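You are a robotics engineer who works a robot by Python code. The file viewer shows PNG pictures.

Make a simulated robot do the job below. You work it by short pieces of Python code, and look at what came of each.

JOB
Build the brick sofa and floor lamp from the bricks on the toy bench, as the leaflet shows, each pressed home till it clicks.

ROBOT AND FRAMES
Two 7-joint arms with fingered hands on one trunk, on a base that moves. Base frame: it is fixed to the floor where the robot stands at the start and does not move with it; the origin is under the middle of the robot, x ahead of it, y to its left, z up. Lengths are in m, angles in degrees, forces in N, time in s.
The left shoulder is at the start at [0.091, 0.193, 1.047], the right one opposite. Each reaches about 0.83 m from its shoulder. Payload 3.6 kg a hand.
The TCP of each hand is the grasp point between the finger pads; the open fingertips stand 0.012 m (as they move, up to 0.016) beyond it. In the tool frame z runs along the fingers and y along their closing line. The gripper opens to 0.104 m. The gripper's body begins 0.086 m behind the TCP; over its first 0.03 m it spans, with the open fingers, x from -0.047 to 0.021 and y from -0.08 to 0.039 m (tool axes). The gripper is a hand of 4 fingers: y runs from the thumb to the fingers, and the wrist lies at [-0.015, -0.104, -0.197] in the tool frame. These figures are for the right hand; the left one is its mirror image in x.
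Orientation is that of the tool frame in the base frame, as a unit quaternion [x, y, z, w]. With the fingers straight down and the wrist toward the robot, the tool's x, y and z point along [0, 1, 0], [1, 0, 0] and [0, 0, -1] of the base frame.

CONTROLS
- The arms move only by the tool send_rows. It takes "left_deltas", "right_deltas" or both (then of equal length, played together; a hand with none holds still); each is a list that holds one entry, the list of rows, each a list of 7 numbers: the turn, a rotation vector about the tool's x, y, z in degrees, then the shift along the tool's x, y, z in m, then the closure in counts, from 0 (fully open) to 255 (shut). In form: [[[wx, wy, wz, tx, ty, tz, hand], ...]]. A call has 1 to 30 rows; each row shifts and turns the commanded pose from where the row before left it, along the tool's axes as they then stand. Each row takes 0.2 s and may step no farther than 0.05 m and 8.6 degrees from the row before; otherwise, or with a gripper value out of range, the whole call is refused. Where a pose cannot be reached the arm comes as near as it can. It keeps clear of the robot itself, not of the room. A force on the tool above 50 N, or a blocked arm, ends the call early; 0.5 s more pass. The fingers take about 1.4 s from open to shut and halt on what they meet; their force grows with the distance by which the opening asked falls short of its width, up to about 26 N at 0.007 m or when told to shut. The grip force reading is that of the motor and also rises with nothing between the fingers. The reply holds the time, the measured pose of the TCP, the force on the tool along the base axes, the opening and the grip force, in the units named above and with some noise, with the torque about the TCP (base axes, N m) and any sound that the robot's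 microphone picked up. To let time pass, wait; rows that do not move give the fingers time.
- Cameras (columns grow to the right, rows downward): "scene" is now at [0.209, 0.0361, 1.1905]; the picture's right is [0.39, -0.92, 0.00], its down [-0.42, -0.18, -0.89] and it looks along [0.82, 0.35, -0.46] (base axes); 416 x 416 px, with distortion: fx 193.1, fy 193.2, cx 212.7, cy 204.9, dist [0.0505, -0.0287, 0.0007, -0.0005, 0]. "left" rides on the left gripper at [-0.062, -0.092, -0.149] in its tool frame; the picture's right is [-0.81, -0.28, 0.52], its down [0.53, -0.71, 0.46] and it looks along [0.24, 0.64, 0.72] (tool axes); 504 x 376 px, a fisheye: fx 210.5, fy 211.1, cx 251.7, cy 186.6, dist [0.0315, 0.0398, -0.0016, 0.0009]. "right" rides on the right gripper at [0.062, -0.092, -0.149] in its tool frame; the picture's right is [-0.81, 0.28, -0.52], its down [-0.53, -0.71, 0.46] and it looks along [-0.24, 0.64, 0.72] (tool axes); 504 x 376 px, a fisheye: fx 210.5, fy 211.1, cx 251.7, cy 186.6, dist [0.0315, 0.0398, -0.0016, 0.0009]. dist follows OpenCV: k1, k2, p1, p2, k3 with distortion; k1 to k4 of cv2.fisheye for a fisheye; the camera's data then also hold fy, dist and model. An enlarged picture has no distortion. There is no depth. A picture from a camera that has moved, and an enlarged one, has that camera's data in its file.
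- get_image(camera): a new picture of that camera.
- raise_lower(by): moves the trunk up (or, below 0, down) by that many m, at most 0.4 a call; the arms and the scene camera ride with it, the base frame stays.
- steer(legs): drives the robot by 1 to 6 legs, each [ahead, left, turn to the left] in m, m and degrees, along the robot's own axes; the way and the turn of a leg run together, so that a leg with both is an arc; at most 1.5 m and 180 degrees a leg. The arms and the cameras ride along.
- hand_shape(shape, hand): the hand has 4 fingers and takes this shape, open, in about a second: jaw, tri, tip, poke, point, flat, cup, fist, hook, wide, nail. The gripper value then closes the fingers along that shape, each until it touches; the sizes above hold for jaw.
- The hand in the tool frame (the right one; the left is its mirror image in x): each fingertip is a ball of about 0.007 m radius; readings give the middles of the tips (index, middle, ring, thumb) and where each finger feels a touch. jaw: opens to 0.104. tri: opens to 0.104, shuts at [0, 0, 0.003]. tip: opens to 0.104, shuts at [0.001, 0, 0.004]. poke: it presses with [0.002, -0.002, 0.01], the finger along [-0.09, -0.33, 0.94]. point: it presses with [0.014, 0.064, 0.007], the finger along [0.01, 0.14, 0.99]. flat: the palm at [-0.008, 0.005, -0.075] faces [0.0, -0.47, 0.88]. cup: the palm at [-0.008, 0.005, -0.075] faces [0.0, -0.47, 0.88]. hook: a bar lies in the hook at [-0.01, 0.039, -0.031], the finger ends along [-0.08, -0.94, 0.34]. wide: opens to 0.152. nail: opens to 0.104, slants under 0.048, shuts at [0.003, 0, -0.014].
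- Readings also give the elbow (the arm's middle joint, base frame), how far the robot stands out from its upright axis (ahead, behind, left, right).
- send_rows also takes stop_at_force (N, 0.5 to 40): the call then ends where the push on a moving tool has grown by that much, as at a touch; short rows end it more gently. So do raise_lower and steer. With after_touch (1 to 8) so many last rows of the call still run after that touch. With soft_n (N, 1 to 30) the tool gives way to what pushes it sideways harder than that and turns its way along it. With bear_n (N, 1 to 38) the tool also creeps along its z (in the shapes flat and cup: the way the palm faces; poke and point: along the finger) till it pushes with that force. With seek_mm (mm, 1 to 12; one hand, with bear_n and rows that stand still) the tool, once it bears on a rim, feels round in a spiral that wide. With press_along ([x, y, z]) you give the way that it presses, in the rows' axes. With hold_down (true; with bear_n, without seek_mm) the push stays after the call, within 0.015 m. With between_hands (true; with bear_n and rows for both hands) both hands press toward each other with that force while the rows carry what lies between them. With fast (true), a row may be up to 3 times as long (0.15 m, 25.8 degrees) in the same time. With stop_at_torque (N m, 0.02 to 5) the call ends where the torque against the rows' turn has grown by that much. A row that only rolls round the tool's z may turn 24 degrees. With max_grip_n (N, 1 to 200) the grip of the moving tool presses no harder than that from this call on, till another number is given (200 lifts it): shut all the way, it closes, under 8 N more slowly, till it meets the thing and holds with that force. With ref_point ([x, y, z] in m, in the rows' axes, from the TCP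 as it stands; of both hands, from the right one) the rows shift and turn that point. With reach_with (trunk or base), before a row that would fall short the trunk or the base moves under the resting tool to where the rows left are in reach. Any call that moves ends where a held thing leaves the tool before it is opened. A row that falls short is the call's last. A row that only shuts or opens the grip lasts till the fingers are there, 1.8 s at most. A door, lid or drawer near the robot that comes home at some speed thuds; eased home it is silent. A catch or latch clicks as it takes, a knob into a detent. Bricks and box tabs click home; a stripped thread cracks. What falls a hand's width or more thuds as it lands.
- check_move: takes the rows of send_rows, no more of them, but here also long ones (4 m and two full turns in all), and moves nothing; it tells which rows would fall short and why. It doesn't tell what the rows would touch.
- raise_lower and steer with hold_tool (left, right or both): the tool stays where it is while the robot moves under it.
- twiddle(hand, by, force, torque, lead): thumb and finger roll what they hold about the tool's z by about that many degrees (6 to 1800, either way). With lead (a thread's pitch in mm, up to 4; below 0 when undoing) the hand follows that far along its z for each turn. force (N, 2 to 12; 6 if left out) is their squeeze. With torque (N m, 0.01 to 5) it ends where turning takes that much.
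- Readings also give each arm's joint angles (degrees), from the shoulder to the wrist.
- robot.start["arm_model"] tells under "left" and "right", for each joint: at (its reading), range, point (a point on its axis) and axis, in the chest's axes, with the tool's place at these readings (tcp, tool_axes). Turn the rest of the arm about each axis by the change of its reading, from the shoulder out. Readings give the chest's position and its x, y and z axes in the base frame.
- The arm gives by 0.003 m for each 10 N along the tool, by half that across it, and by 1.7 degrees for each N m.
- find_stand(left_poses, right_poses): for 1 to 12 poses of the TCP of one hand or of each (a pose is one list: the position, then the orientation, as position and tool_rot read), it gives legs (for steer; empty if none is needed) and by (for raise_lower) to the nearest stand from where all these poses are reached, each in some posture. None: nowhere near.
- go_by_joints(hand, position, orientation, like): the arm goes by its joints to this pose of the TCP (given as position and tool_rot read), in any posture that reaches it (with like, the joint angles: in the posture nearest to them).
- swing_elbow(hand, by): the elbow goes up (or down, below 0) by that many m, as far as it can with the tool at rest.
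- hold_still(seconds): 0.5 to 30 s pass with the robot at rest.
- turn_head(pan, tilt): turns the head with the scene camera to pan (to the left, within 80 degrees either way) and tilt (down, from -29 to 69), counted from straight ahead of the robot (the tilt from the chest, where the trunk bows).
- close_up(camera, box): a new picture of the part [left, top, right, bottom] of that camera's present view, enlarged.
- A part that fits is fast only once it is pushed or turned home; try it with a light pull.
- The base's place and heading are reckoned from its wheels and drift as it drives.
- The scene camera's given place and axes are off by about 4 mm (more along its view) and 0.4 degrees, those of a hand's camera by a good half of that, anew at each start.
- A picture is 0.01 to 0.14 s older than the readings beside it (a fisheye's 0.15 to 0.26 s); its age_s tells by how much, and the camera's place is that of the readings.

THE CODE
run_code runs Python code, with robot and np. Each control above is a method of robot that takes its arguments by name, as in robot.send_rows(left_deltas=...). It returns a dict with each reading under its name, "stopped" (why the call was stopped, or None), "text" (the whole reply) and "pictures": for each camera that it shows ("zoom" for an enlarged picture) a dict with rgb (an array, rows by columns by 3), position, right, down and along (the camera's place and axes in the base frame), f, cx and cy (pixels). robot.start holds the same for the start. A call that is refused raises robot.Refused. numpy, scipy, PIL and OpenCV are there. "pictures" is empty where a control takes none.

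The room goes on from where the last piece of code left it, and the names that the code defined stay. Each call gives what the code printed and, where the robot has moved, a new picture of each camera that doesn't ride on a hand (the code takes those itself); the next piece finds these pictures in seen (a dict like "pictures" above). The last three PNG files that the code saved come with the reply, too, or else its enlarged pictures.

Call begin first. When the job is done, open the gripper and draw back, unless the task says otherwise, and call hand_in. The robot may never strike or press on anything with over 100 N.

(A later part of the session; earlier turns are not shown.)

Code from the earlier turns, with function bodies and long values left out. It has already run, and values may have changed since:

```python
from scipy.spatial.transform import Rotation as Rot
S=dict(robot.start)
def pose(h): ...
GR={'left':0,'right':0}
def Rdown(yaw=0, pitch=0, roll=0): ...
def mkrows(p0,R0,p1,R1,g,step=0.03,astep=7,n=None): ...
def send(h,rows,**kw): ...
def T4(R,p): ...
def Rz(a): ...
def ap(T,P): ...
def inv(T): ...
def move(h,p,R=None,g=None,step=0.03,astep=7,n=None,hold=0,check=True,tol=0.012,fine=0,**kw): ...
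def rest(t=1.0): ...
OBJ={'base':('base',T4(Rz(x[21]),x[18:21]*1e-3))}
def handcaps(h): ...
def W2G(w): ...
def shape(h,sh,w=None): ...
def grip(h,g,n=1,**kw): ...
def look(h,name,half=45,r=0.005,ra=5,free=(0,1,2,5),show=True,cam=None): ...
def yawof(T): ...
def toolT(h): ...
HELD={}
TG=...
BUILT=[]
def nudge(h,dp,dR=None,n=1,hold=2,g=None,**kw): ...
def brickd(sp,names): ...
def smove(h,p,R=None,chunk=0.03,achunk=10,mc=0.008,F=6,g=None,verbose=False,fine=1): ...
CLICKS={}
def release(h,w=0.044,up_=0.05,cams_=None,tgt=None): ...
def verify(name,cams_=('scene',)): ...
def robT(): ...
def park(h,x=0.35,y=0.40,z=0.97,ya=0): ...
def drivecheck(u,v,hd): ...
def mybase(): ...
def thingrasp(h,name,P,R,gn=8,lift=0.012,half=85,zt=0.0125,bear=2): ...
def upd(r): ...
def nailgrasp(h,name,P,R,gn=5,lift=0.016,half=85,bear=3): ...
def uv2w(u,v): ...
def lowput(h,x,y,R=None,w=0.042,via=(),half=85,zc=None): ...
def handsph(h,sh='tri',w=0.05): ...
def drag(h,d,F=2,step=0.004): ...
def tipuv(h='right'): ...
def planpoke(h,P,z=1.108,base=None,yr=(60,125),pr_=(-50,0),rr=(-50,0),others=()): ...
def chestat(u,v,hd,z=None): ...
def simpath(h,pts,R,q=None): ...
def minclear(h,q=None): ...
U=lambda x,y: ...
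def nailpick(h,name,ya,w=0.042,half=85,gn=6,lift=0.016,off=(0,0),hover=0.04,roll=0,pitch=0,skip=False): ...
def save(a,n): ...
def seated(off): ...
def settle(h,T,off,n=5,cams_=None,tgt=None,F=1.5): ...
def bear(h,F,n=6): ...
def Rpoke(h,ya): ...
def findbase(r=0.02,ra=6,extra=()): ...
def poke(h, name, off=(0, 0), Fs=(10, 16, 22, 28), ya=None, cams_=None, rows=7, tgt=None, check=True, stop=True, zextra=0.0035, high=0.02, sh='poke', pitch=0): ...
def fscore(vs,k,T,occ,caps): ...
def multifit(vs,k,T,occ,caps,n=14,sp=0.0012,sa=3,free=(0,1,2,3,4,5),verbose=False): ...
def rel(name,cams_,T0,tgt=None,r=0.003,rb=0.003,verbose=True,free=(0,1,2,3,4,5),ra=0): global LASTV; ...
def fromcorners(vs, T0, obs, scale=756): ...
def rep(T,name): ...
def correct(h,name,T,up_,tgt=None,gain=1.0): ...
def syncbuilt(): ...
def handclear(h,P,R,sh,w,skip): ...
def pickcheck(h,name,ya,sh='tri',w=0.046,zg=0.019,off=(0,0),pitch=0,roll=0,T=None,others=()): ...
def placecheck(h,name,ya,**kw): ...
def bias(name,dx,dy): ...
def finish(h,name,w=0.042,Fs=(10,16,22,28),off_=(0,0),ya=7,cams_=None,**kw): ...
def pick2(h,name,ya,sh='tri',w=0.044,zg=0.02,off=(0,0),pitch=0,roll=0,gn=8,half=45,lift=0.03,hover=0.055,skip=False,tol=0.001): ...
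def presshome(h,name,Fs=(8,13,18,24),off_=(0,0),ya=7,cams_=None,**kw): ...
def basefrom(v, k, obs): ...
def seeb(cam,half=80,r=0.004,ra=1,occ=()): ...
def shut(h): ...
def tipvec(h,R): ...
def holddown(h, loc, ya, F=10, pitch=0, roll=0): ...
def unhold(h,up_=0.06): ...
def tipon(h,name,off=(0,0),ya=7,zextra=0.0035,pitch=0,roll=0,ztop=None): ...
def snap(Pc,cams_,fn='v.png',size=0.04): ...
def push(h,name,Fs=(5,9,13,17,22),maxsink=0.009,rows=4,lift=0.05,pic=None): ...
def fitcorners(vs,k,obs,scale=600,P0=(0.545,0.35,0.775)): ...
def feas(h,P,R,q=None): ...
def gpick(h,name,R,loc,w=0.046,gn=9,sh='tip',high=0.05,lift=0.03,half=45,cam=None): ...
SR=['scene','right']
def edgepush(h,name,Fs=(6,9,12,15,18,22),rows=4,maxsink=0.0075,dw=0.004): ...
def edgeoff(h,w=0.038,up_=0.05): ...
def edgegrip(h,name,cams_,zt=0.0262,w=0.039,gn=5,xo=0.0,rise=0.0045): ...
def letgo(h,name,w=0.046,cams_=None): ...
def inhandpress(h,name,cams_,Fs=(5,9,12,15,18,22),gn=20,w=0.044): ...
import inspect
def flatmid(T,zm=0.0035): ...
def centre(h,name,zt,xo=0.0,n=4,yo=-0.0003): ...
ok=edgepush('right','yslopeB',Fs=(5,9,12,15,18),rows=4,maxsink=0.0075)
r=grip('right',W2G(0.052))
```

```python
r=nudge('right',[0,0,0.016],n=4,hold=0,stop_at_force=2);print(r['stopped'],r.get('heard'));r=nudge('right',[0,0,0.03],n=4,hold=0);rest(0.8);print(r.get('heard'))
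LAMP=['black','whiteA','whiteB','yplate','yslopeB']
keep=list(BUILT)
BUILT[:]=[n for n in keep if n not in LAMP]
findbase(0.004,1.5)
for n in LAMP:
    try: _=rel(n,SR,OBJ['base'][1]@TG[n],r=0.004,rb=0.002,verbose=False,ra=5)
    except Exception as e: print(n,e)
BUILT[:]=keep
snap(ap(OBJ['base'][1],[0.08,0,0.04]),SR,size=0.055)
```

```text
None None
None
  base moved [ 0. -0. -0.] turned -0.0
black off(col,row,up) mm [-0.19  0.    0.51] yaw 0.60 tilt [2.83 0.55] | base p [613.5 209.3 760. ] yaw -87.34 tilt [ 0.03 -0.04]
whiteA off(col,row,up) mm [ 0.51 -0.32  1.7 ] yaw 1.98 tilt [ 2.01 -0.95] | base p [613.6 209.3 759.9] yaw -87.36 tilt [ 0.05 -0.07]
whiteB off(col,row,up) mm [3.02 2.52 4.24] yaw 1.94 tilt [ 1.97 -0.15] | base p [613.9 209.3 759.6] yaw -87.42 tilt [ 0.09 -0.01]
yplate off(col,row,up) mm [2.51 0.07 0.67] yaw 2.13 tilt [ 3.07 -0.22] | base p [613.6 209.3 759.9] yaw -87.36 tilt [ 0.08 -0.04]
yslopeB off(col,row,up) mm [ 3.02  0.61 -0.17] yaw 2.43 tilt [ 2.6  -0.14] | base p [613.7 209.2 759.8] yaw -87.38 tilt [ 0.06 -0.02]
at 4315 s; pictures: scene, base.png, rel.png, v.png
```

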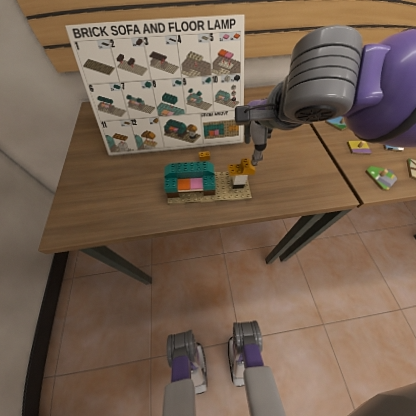

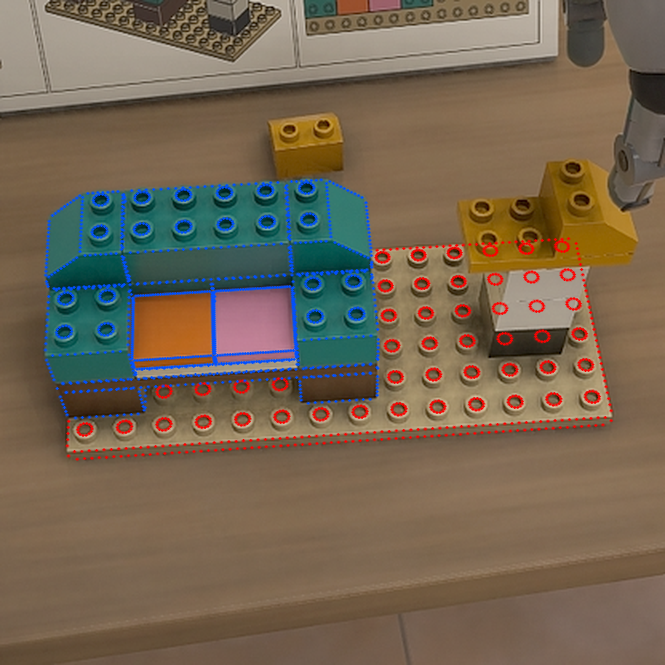

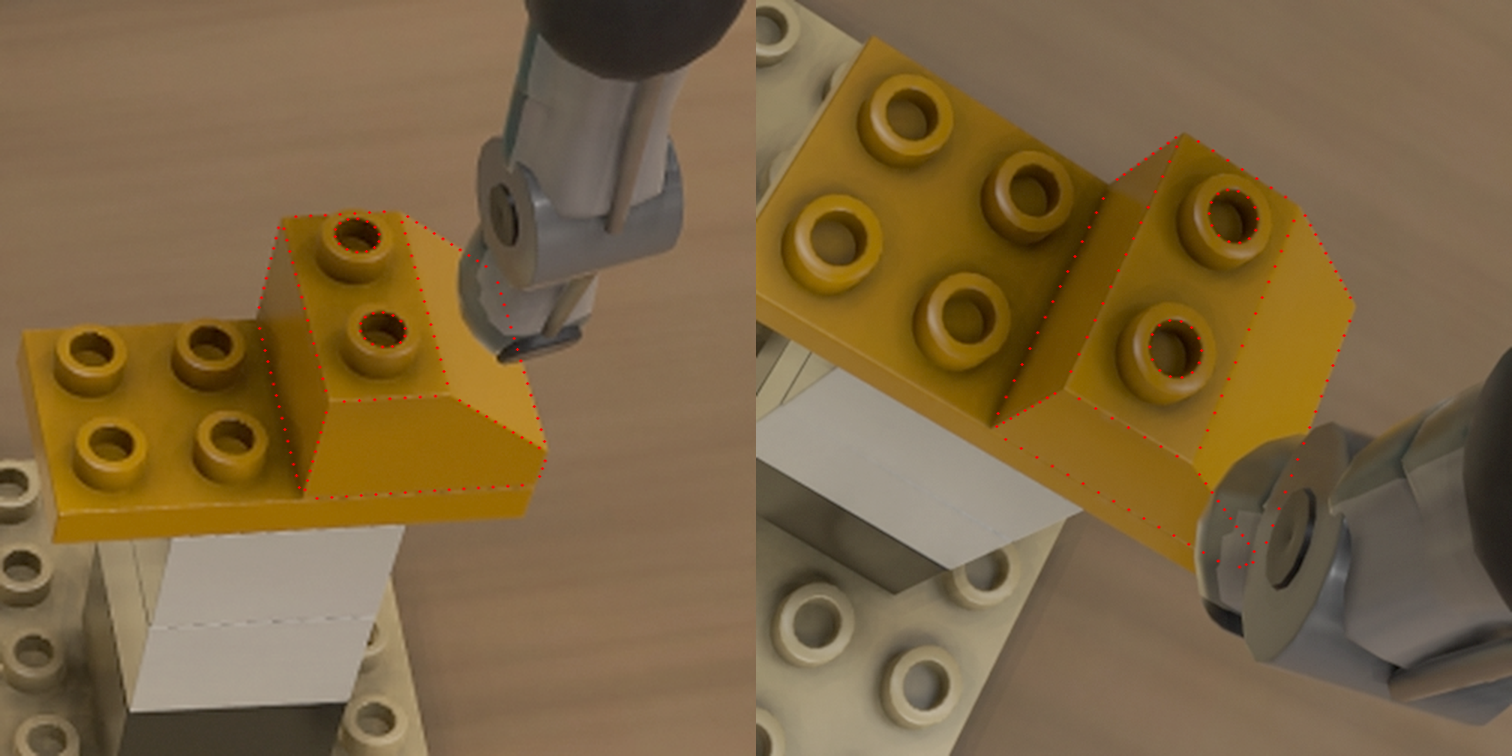

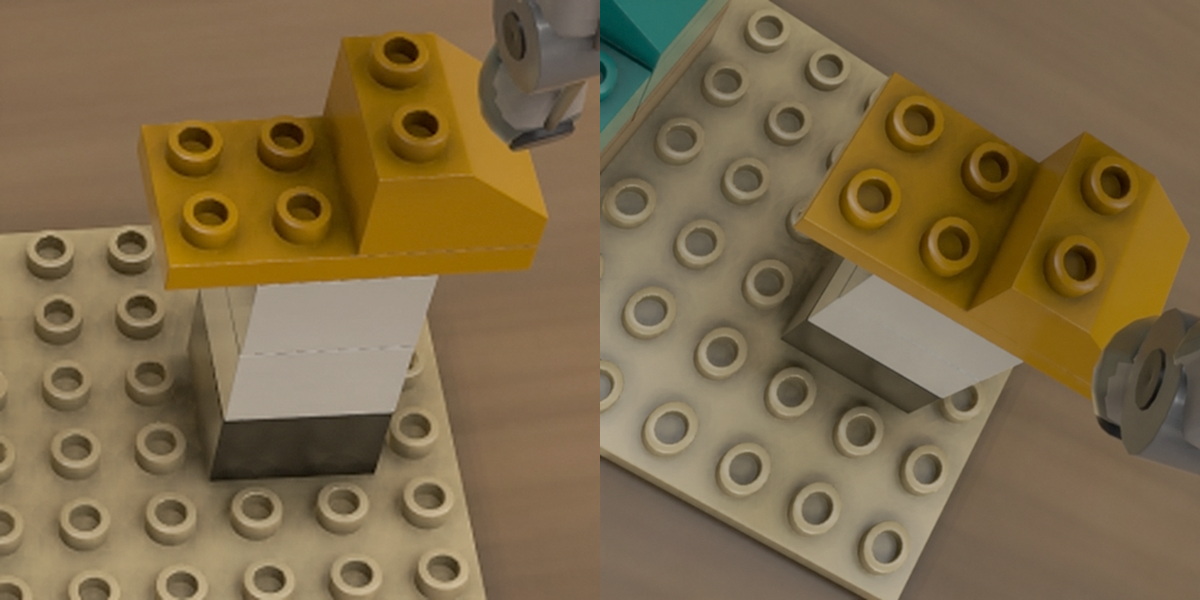

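```python
BUILT.append('yslopeB') if 'yslopeB' not in BUILT else None
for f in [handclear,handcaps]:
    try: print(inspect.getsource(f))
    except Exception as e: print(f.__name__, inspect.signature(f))
print([k for k in S if k.startswith('right')])
print(S.get('right_fingertips'))
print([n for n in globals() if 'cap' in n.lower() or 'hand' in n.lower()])
```

```text
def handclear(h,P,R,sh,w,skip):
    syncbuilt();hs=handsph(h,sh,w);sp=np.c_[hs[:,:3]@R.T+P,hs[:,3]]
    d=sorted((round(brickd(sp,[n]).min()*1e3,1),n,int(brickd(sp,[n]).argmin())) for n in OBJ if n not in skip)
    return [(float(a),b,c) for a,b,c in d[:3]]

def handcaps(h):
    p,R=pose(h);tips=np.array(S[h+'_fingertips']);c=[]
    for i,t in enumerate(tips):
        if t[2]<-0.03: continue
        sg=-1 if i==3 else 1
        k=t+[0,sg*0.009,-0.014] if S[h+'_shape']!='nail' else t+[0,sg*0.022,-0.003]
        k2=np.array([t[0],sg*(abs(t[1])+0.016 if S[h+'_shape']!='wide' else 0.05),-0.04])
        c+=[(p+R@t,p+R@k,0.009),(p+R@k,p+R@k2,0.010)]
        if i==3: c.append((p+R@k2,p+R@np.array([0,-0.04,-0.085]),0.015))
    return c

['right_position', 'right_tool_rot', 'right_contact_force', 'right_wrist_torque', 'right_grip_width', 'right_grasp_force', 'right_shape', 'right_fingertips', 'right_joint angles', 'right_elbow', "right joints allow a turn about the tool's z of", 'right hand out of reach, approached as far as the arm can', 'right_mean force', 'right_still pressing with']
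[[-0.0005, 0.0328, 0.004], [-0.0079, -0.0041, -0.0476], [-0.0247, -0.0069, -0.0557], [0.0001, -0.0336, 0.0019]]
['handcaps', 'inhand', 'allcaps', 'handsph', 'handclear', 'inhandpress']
at 4315 s; pictures: none, as the robot has not moved
```

```python
Tb=OBJ['base'][1];R=Rdown(yawof(Tb)+90)
syncbuilt()
for zc in (0.080,0.074,0.068,0.060):
    P=ap(Tb,[0.080-0.002,0,zc+0.004])
    hs=handsph('right','tri',0.032);sp=np.c_[hs[:,:3]@R.T+P,hs[:,3]]
    d=brickd(sp,['yslopeB']);i=np.argsort(d)[:6]
    print(zc,[(int(j),round(d[j]*1e3,1),(hs[j]*1e3).round(0).tolist()) for j in i])
```

```text
0.08 [(32, np.float64(-0.2), [-9.0, 24.0, 4.0, 8.0]), (18, np.float64(0.1), [0.0, -24.0, 3.0, 8.0]), (25, np.float64(5.3), [8.0, 24.0, 4.0, 8.0]), (16, np.float64(6.7), [0.0, -32.0, -12.0, 10.0]), (17, np.float64(6.7), [0.0, -32.0, -12.0, 10.0]), (30, np.float64(8.8), [-9.0, 34.0, -9.0, 9.0])]
0.074 [(32, np.float64(-0.2), [-9.0, 24.0, 4.0, 8.0]), (18, np.float64(0.1), [0.0, -24.0, 3.0, 8.0]), (25, np.float64(5.3), [8.0, 24.0, 4.0, 8.0]), (16, np.float64(6.5), [0.0, -32.0, -12.0, 10.0]), (17, np.float64(6.5), [0.0, -32.0, -12.0, 10.0]), (30, np.float64(8.8), [-9.0, 34.0, -9.0, 9.0])]
0.068 [(32, np.float64(0.1), [-9.0, 24.0, 4.0, 8.0]), (18, np.float64(0.2), [0.0, -24.0, 3.0, 8.0]), (25, np.float64(5.5), [8.0, 24.0, 4.0, 8.0]), (16, np.float64(6.5), [0.0, -32.0, -12.0, 10.0]), (17, np.float64(6.5), [0.0, -32.0, -12.0, 10.0]), (34, np.float64(7.9), [-26.0, 15.0, -39.0, 10.0])]
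0.06 [(34, np.float64(-0.1), [-26.0, 15.0, -39.0, 10.0]), (35, np.float64(0.9), [-26.0, 0.0, -40.0, 10.0]), (18, np.float64(4.4), [0.0, -24.0, 3.0, 8.0]), (32, np.float64(4.9), [-9.0, 24.0, 4.0, 8.0]), (17, np.float64(6.5), [0.0, -32.0, -12.0, 10.0]), (16, np.float64(6.5), [0.0, -32.0, -12.0, 10.0])]
at 4315 s; pictures: none, as the robot has not moved
```

```python
Tp,off=rel('yplate',SR,OBJ['base'][1]@T4(Rot.from_euler('y',2.8,degrees=True).as_matrix(),[0.0025,0,0])@T4(np.eye(3),[0,0,0])@TG['yplate'] if False else OBJ['base'][1]@bias('yplate',2.5,0),r=0.003,rb=0.002,verbose=False,ra=3)
Tp0=Tp.copy()
print(pose('right')[0],Tp[:3,3])
nudge('right',[0,0,0.005]);shape('right','tri',0.048)
R=Rdown(yawof(Tp)+90-1.0)
Pg=ap(Tp,[-0.003,0,0.0035])+[0,0,0.0035]
smove('right',[Pg[0],Pg[1],pose('right')[0][2]],R,fine=0)
smove('right',Pg+[0,0,0.02],R,F=2);rest(0.8)
r=move('right',Pg+[0,0,0.001],R,step=0.003,stop_at_force=2);rest(0.8);print(r['stopped'],pose('right')[0]-Pg)
Tp,off=rel('yplate',SR,Tp0,r=0.002,rb=0.002,verbose=False,ra=1)
print('in tool',(ap(inv(toolT('right')),ap(Tp,[0,0,0.0035]))*1e3).round(1),S['right_fingertips'])
```

```text
yplate off(col,row,up) mm [ 2.55 -0.01  0.73] yaw 2.04 tilt [ 2.84 -0.17] | base p [613.4 209.3 760.1] yaw -87.32 tilt [ 0.09 -0.08]
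[0.6194 0.1126 0.8923] [0.6174 0.1267 0.8246]
smove ok; least clearance 168 mm [113.  48. -81. 129.  49. -90.  82.]
smove ok; least clearance 146 mm [109.  48. -86. 129.  42. -86.  84.]
None [-0.0011  0.002   0.    ]
yplate off(col,row,up) mm [ 2.49 -0.05  0.94] yaw 2.06 tilt [2.78 0.01] | base p [613.4 209.2 760.1] yaw -87.31 tilt [ 0.08 -0.1 ]
in tool [-5.   0.9  3.5] [[0.009, 0.0317, 0.004], [-0.0088, 0.0309, 0.0037], [-0.0247, -0.0069, -0.0557], [-0.0005, -0.0324, 0.0032]]
at 4326 s; pictures: scene, rel.png
```

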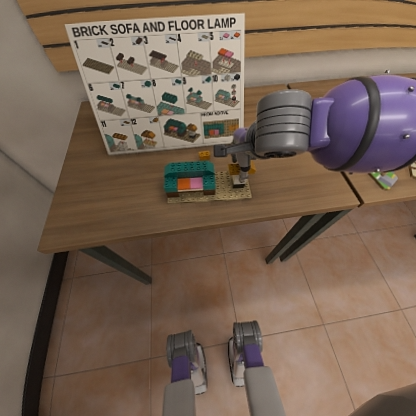

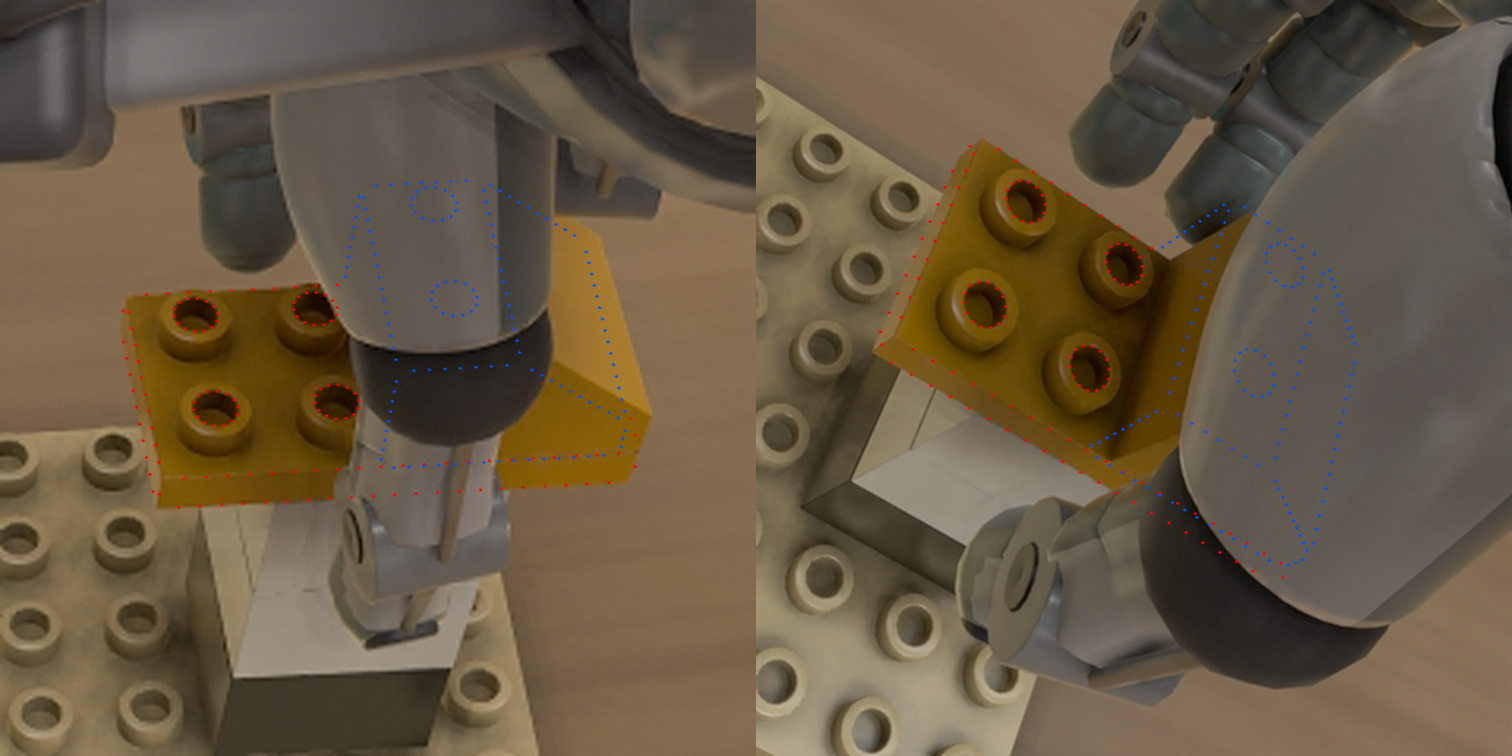

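```python
r=grip('right',255,max_grip_n=6);rest(0.5);print(r.get('heard'),S['right_grip_width'],S['right_grasp_force'],S.get('right_touch'),S['right_mean force'])
r=grip('right',255,max_grip_n=13,n=2);rest(0.8);print(r.get('heard'),S['right_grip_width'],S['right_grasp_force'],S.get('right_touch'),S['right_mean force'])
findbase(0.005,3)
Tp,off=rel('yplate',SR,OBJ['base'][1]@bias('yplate',2.0,0),r=0.003,rb=0.003,verbose=False,ra=3)
print('in tool',(ap(inv(toolT('right')),ap(Tp,[0,0,0.0035]))*1e3).round(1))
```

```text
None 0.0293 5.3 [[0.009, 0.0148, 0.0039], [-0.0089, 0.0159, 0.0036], None, [-0.0002, -0.0154, 0.0034]] [0.29, -0.66, 0.11]
None 0.0276 13.4 [[0.0075, 0.0159, 0.0032], [-0.0088, 0.0165, 0.004], None, [0.0, -0.0159, 0.0033]] [-0.08, 0.07, 0.13]
  base moved [-0.3 -0.3  0.4] turned -0.3
yplate off(col,row,up) mm [2.51 0.18 0.76] yaw 1.40 tilt [ 2.66 -0.04] | base p [613.  209.  760.1] yaw -87.56 tilt [ 0.08 -0.07]
in tool [-5.2  0.3  3.5]
at 4330 s; pictures: scene, base.png, rel.png
```

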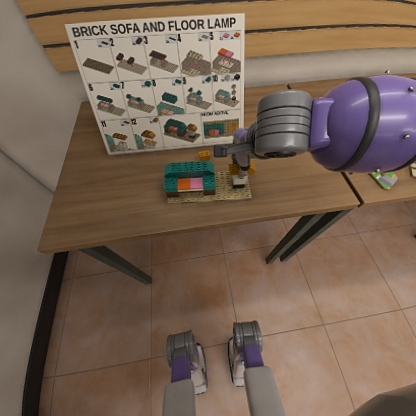

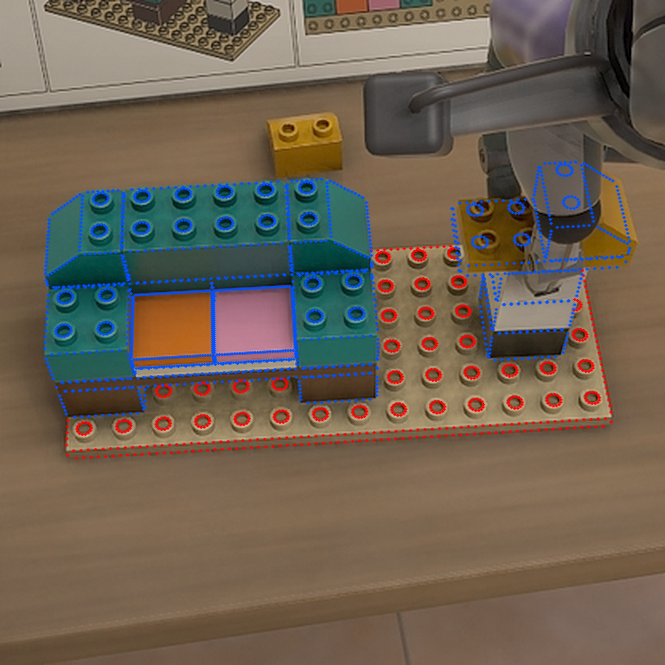

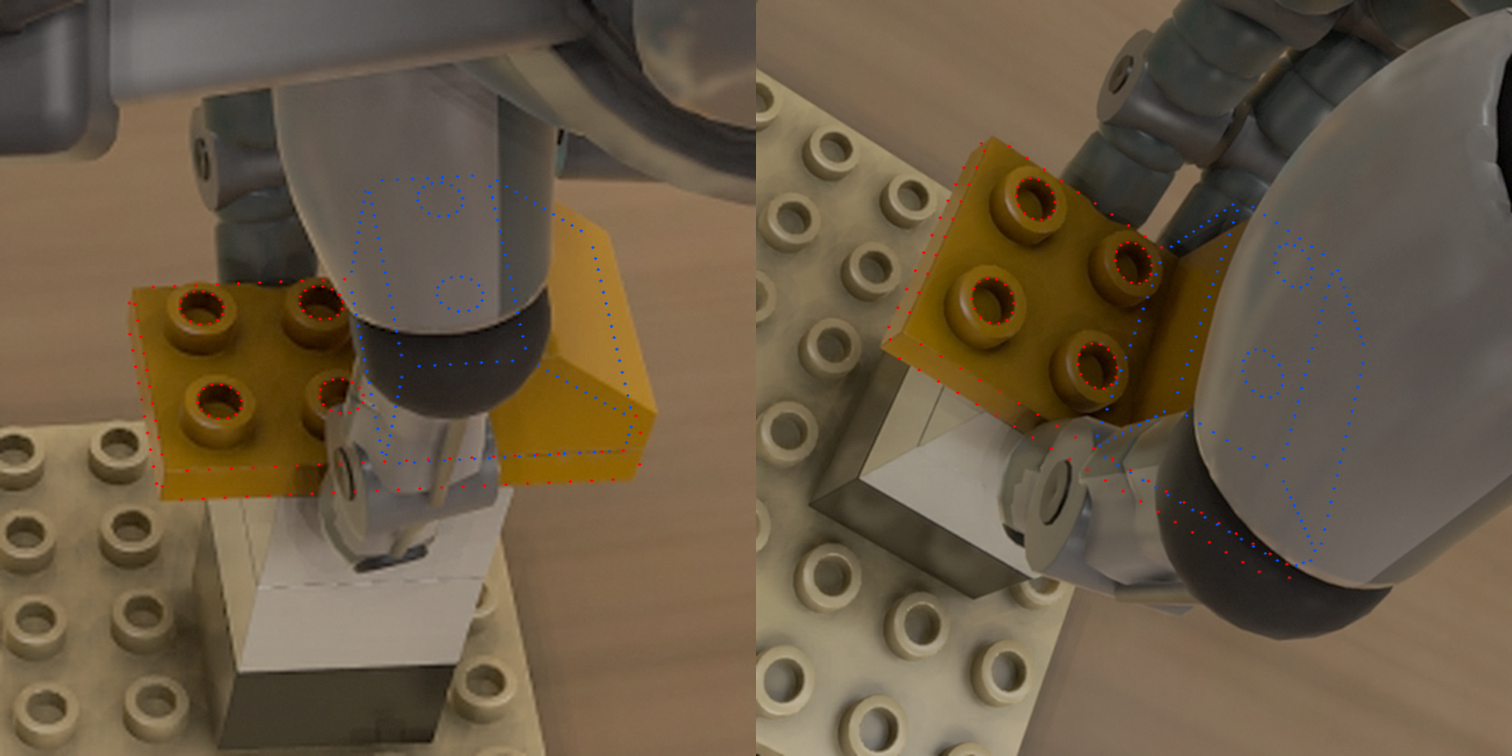

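```python
ok=edgepush('right','black',Fs=(4,7,10),rows=4,maxsink=0.006);rest(0.8)
Tp,off=rel('yplate',SR,OBJ['base'][1]@bias('yplate',1.2,0),r=0.003,rb=0.003,verbose=False,ra=3)
print(ok,'in tool',(ap(inv(toolT('right')),ap(Tp,[0,0,0.0035]))*1e3).round(1),S['right_mean force'])
```

```text
bear 4 dz -1.2 [-0.25, -0.03, 3.11] None None 0.0277
      [[0.0075, 0.0163, 0.0043], [-0.0095, 0.0164, 0.0033], None, [0.0002, -0.0152, 0.0034]] 13.1
bear 7 dz -0.5 [-0.74, 0.09, 5.46] None None 0.028
      [[0.0079, 0.0162, 0.0041], [-0.0091, 0.016, 0.0046], None, [0.0009, -0.0155, 0.0026]] 12.9
bear 10 dz 0.4 [-0.92, 0.75, 8.52] None None 0.0282
      [[0.0081, 0.0155, 0.0038], [-0.0086, 0.0159, 0.0029], None, [-0.0001, -0.0151, 0.0028]] 12.7
yplate off(col,row,up) mm [2.2  0.73 0.24] yaw 1.31 tilt [ 2.06 -0.09] | base p [613.6 209.  759.5] yaw -87.60 tilt [ 0.11 -0.02]
False in tool [-4.4  0.6  3.2] [-1.09, 0.84, 9.6]
at 4333 s; pictures: scene, rel.png
```

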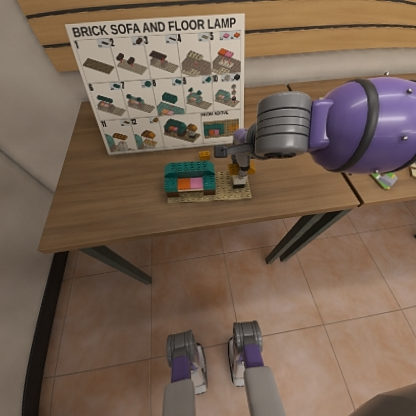

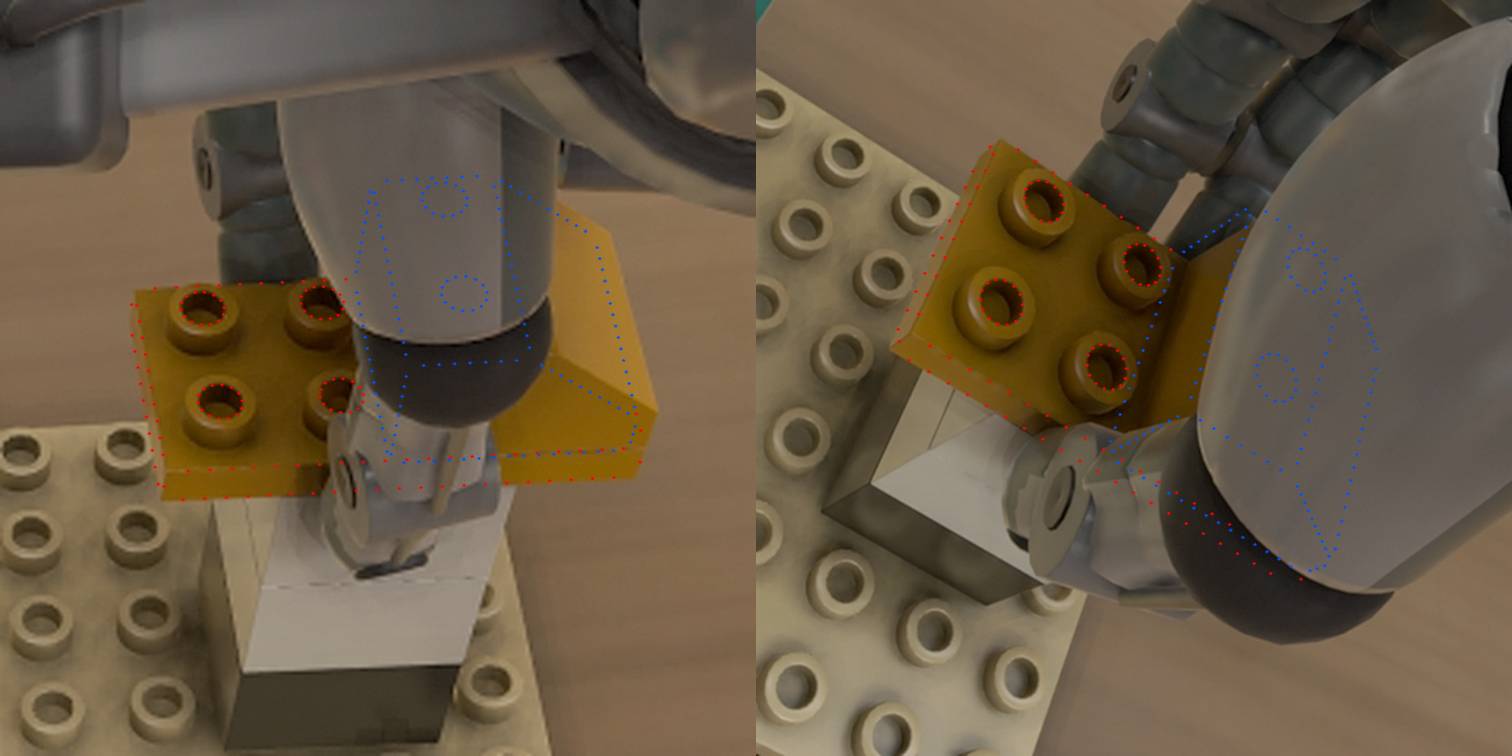

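```python
def follow(h,dp,dR,F,n=3,hold=2):
    p0,R0=pose(h);al=[float(v) for v in R0.T@np.array([0,0,-1.])]
    r=send(h,mkrows(p0,R0,p0+dp,dR@R0,GR[h],n=n)+[[0,0,0,0,0,0,GR[h]]]*hold,bear_n=F,press_along=al);rest(0.8)
    print('follow asked',(np.array(dp)*1e3).round(2),'got',((pose(h)[0]-p0)*1e3).round(2),S[h+'_mean force'],r.get('heard'),S.get(h+'_touch'));return r
Rb=OBJ['base'][1][:3,:3]
r=follow('right',Rb@np.array([-0.0015,-0.0005,0]),Rz(-0.8)@Rot.from_rotvec(Rb[:,1]*np.radians(-1.2)).as_matrix(),10)
Tp,off=rel('yplate',SR,OBJ['base'][1]@bias('yplate',1.0,0),r=0.003,rb=0.003,verbose=False,ra=3)
```

```text
follow asked [-0.56  1.48  0.  ] got [-0.3  2.9 -0.3] [0.58, 1.74, 8.89] click [[0.0083, 0.0166, 0.003], [-0.0092, 0.0165, 0.0039], None, [-0.0005, -0.016, 0.0031]]
yplate off(col,row,up) mm [0.11 0.2  0.15] yaw 0.93 tilt [ 0.18 -0.26] | base p [613.1 209.  760.2] yaw -87.49 tilt [ 0.05 -0.17]
at 4335 s; pictures: scene, rel.png
```

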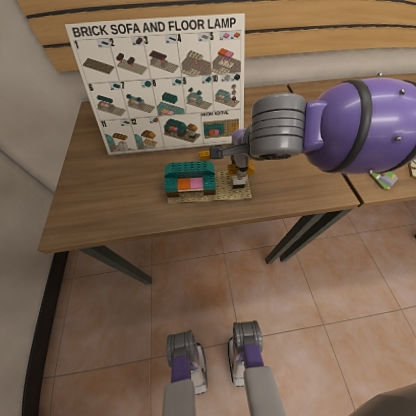

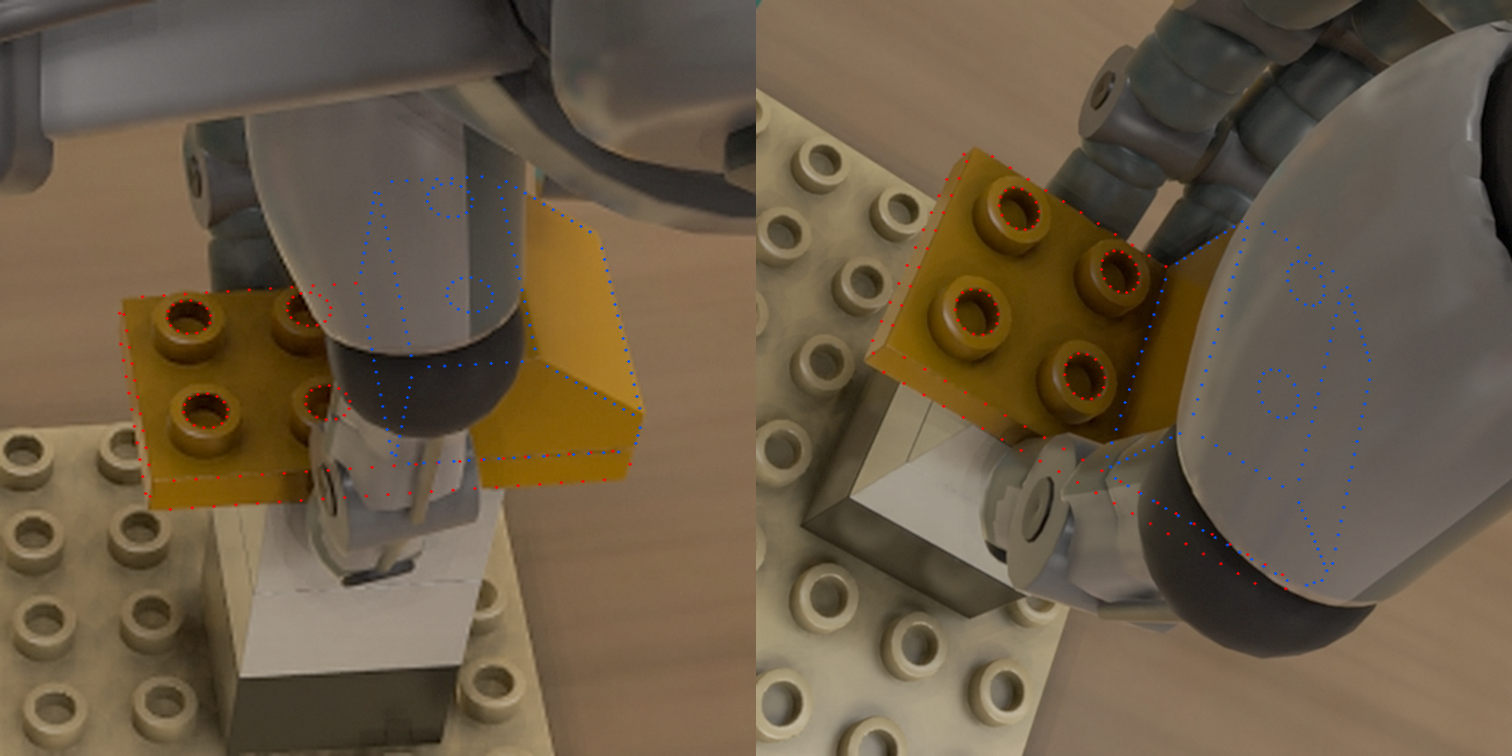

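```python
CLICKS.setdefault('black',[]).append(('click again',10))
r=follow('right',np.array([0.0002,0.0006,0]),Rz(-0.5),10,n=2)
bear('right',14,5)
print(S.get('right_touch'))
Tp,off=rel('yplate',SR,OBJ['base'][1]@TG['yplate'],r=0.002,rb=0.002,verbose=False,ra=2)
```

```text
follow asked [0.2 0.6 0. ] got [ 0.3  0.2 -0.5] [-1.65, 0.36, 9.89] None [[0.0082, 0.0156, 0.0041], [-0.0092, 0.0151, 0.0027], None, [0.0006, -0.016, 0.0033]]
bear 14 dz -4.7 [-0.86, 0.23, 10.11] None None 0.0267
[[0.0086, 0.0161, 0.003], [-0.0101, 0.0165, 0.0042], None, [0.0002, -0.0154, 0.001]]
yplate off(col,row,up) mm [ 0.15  0.35 -0.01] yaw 0.94 tilt [ 0.22 -0.34] | base p [613.3 209.  760. ] yaw -87.50 tilt [ 0.06 -0.15]
at 4339 s; pictures: scene, rel.png
```

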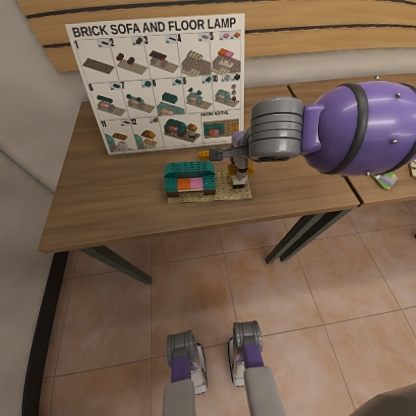

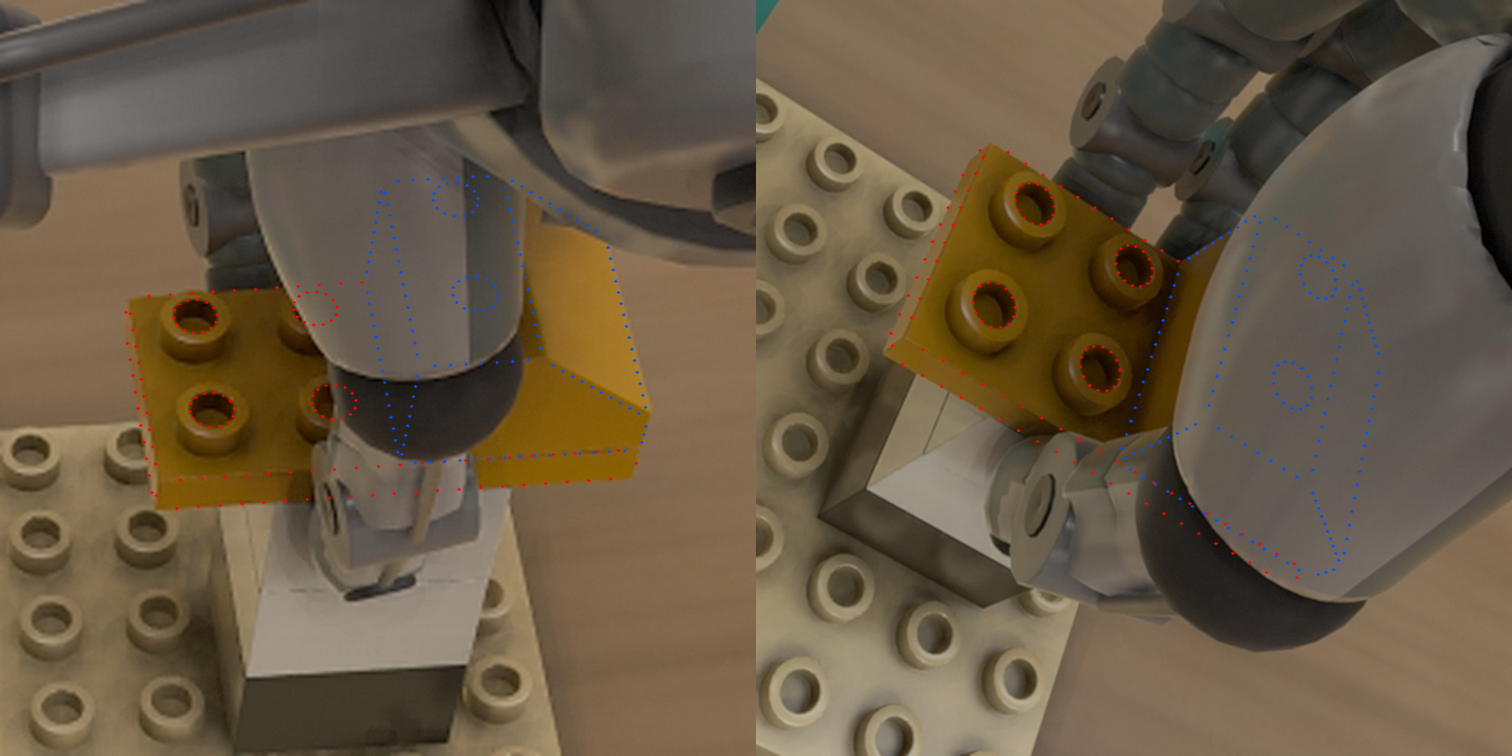

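```python
bear('right',5,5);bear('right',2,4)
r=grip('right',W2G(0.050));rest(0.5);print(r.get('heard'),S.get('right_touch'),S['right_mean force'])
r=nudge('right',[0,0,0.04],n=10,hold=0,stop_at_force=2);print(r['stopped'],r.get('heard'));r=nudge('right',[0,0,0.035],n=5,hold=0);rest(0.8);print(r.get('heard'))
smove('right',[0.62,0.04,0.90],Rdown(30,-5),fine=0,chunk=0.05);rest(0.8)
def lampcheck(cams_=SR,names=('yplate','yslopeB')):
    keep=list(BUILT);BUILT[:]=[n for n in keep if n not in LAMP]
    try: findbase(0.005,3)
    finally: BUILT[:]=keep
    for n in names: verify(n,cams_)
lampcheck(names=('black','whiteA','yplate','yslopeB'))
snap(ap(OBJ['base'][1],[0.08,0,0.04]),SR,size=0.055)
```

```text
bear 5 dz 0.1 [-0.59, 0.31, 6.11] None None 0.026
bear 2 dz 0.3 [-0.2, 0.82, 2.96] None None 0.0256
None None [-0.08, 0.11, -0.23]
None None
None
smove ok; least clearance 172 mm [109.  75. -78. 131.  62. -57.  38.]
  base moved [-0.  -0.2  0.3] turned -0.1
black off(col,row,up) mm [ 0.03  0.14 -0.22] yaw -0.11 tilt [-0.08  0.16] | base p [612.9 209.  760.4] yaw -87.43 tilt [ 0.05 -0.27]
whiteA off(col,row,up) mm [-0.09  0.09 -0.18] yaw 0.36 tilt [ 0.24 -0.1 ] | base p [612.7 209.  760.6] yaw -87.39 tilt [ 0.04 -0.26]
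yplate off(col,row,up) mm [0.06 0.03 0.16] yaw 0.88 tilt [ 0.22 -0.2 ] | base p [613.  209.  760.4] yaw -87.44 tilt [ 0.07 -0.22]
yslopeB off(col,row,up) mm [ 0.2   0.37 -0.06] yaw 1.15 tilt [0.07 0.01] | base p [613.  209.  760.4] yaw -87.48 tilt [-0.04 -0.22]
at 4353 s; pictures: scene, base.png, rel.png, v.png
```

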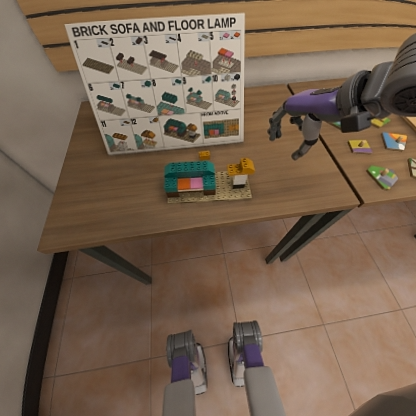

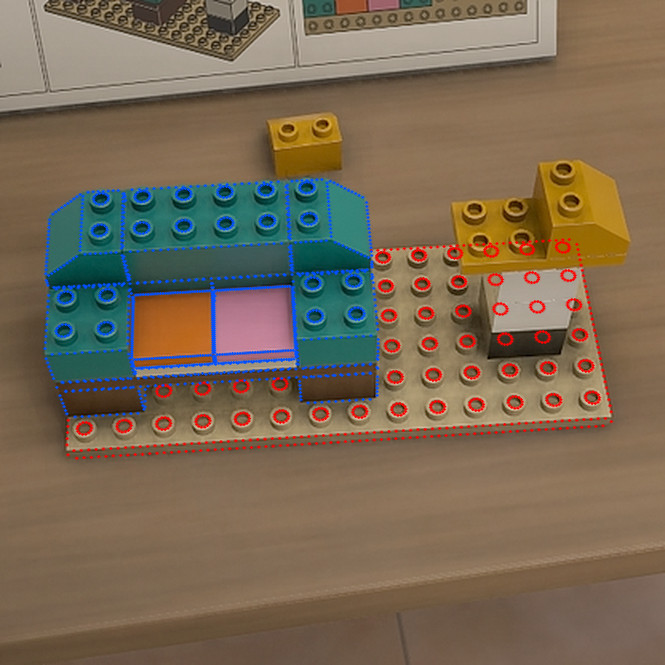

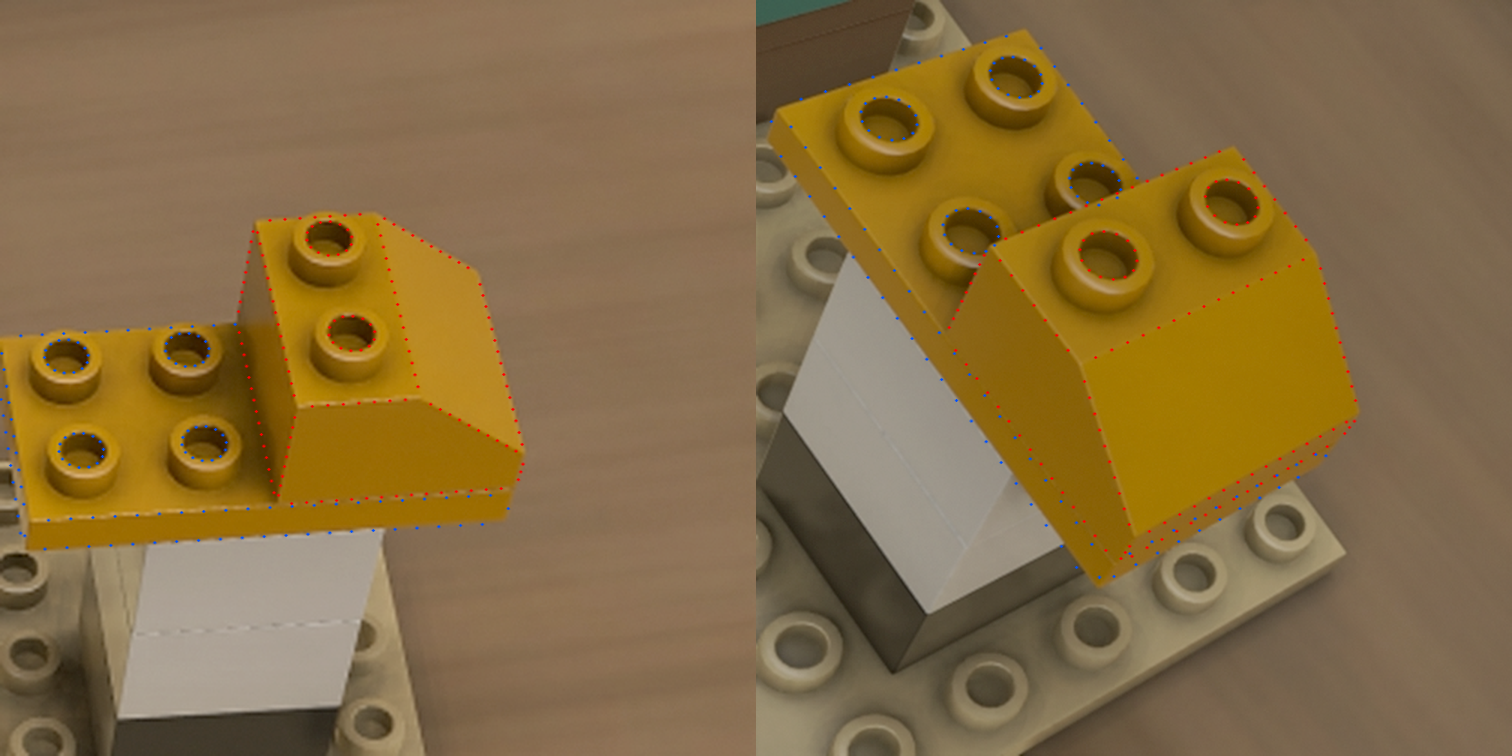

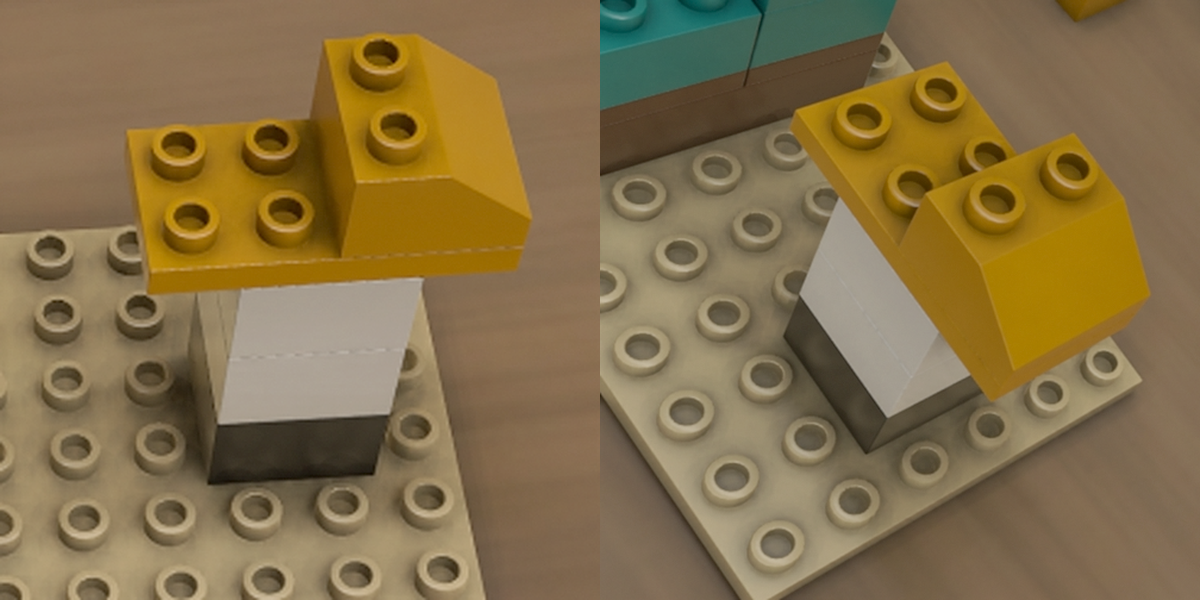

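```python
smove('right',[0.62,-0.055,0.89],Rdown(55,-12),fine=0,chunk=0.05)
_=look('left','yslopeA',45,cam='scene',show=False)
pickcheck('left','yslopeA',-82,sh='tip',w=0.046,zg=0.0185,off=(-0.003,0))
shape('left','tip',0.046)
T=OBJ['yslopeA'][1];R=Rdown(yawof(T)-90)
smove('left',[0.70,0.36,0.90],R,chunk=0.06,achunk=16,fine=0)
smove('left',[T[0,3]-0.003,T[1,3],0.885],R,chunk=0.05,achunk=16,fine=0);rest(0.8)
print(pose('left')[0],minclear('left'))
```

```text
smove ok; least clearance 190 mm [102.  89. -77. 113. 116. -41. -40.]
coarse 0.85 0.0 [ 0.  0. -0.]
  yslopeA n [147] med 0.27 inl 0.93 dx [ 0.08  0.06 -0.02  0.09]
yslopeA p [729.3 220.8 759.9] yaw 7.67 tilt [0. 0.]
yslopeA left yaw -82 [(55.5, 'base', 18), (62.4, 'tealB', 12), (63.2, 'tslopeB', 5)] ({'board': (29.0, 43), 'wedge': (29.0, 43), 'wall': (278.0, 10), 'table': (6.0, 36)}, np.float64(0.0), array([ 91.,   5., -45.,  52.,  72., -78., -59.]))
smove ok; least clearance 103 mm [ 96.  24. -38.  70.  83. -95. -55.]
smove ok; least clearance 86 mm [100.   7. -45.  59.  76. -86. -49.]
[0.7278 0.2223 0.8839] (0.0851, 'board', 40)
at 4385 s; pictures: scene, 5740_zoom.png
```

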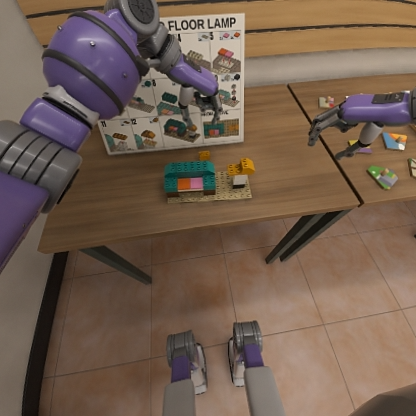

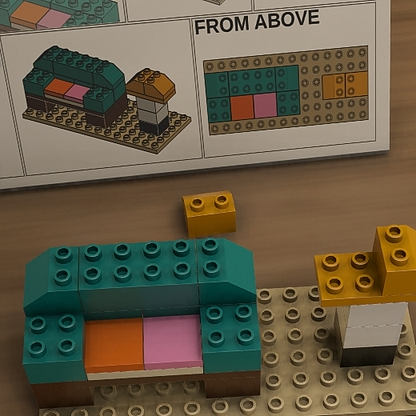

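```python
_=pick2('left','yslopeA',-82,sh='tip',w=0.046,zg=0.0185,off=(-0.003,0),gn=12,skip=True)
print(HELD['left'][1],minclear('left'))
```

```text
smove ok; least clearance 50 mm [ 94.   6. -46.  56.  74. -80. -55.]
coarse 0.72 0.0 [-0.8 -0.8 -0. ]
  yslopeA n [150] med 0.35 inl 0.91 dx [-0.25  0.14 -0.34  0.76]
yslopeA p [728.4 220.  759.6] yaw 8.43 tilt [0. 0.]
smove ok; least clearance 43 mm [ 93.   6. -46.  55.  73. -78. -56.]
coarse 0.76 -0.0 [ 0.   1.6 -0. ]
  yslopeA n [148] med 0.39 inl 0.81 dx [ 0.19  0.08 -0.01  0.08]
yslopeA p [728.3 221.7 759.9] yaw 8.51 tilt [0. 0.]
  err [-1.   2.1 -3.3]
coarse 0.76 -0.0 [ 0.  -0.8 -0. ]
  yslopeA n [145] med 0.32 inl 0.87 dx [ 0.16 -0.04 -0.15 -0.21]
yslopeA p [728.6 220.9 759.8] yaw 8.31 tilt [0. 0.]
  err [ 1.1 -0.8 -0. ]
coarse 0.70 -0.0 [-0.8 -0.8 -0. ]
  yslopeA n [149] med 0.35 inl 0.85 dx [ 0.39  0.11 -0.15  0.07]
yslopeA p [728.3 220.2 759.6] yaw 8.37 tilt [0. 0.]
  err [ 0.3 -1.8 -1. ]
coarse 0.74 -0.0 [ 0.  0. -0.]
  yslopeA n [152] med 0.36 inl 0.86 dx [ 0.29 -0.04  0.01  0.06]
yslopeA p [728.6 220.2 759.6] yaw 8.43 tilt [0. 0.]
  err [-0.4 -1.   0.8]
width 0.0271 force 12.1 [[0.0006, 0.0151, 0.0037], None, None, [-0.0004, -0.0156, 0.0026]] [0.14, -0.08, -0.05] ['stops so far: 3']
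lifted: width 0.0271 [0.07, 0.15, 0.0] ['stops so far: 3']
coarse 0.71 0.0 [ 1.6 -1.6  0. ]
  yslopeA n [120] med 0.27 inl 0.86 dx [-0.61  1.34  2.07  0.47 -0.45  0.68]
yslopeA p [730.  220.8 789.7] yaw 9.11 tilt [-0.37 -0.53] in tool [ 3.4  1.2 15.8]
[[ 1.     -0.0088  0.0002  0.0034]
 [-0.0088 -0.9999  0.0088  0.0012]
 [ 0.0001 -0.0088 -1.      0.0158]
 [ 0.      0.      0.      1.    ]] (0.0475, 'board', 40)
at 4403 s; pictures: scene, look.png
```

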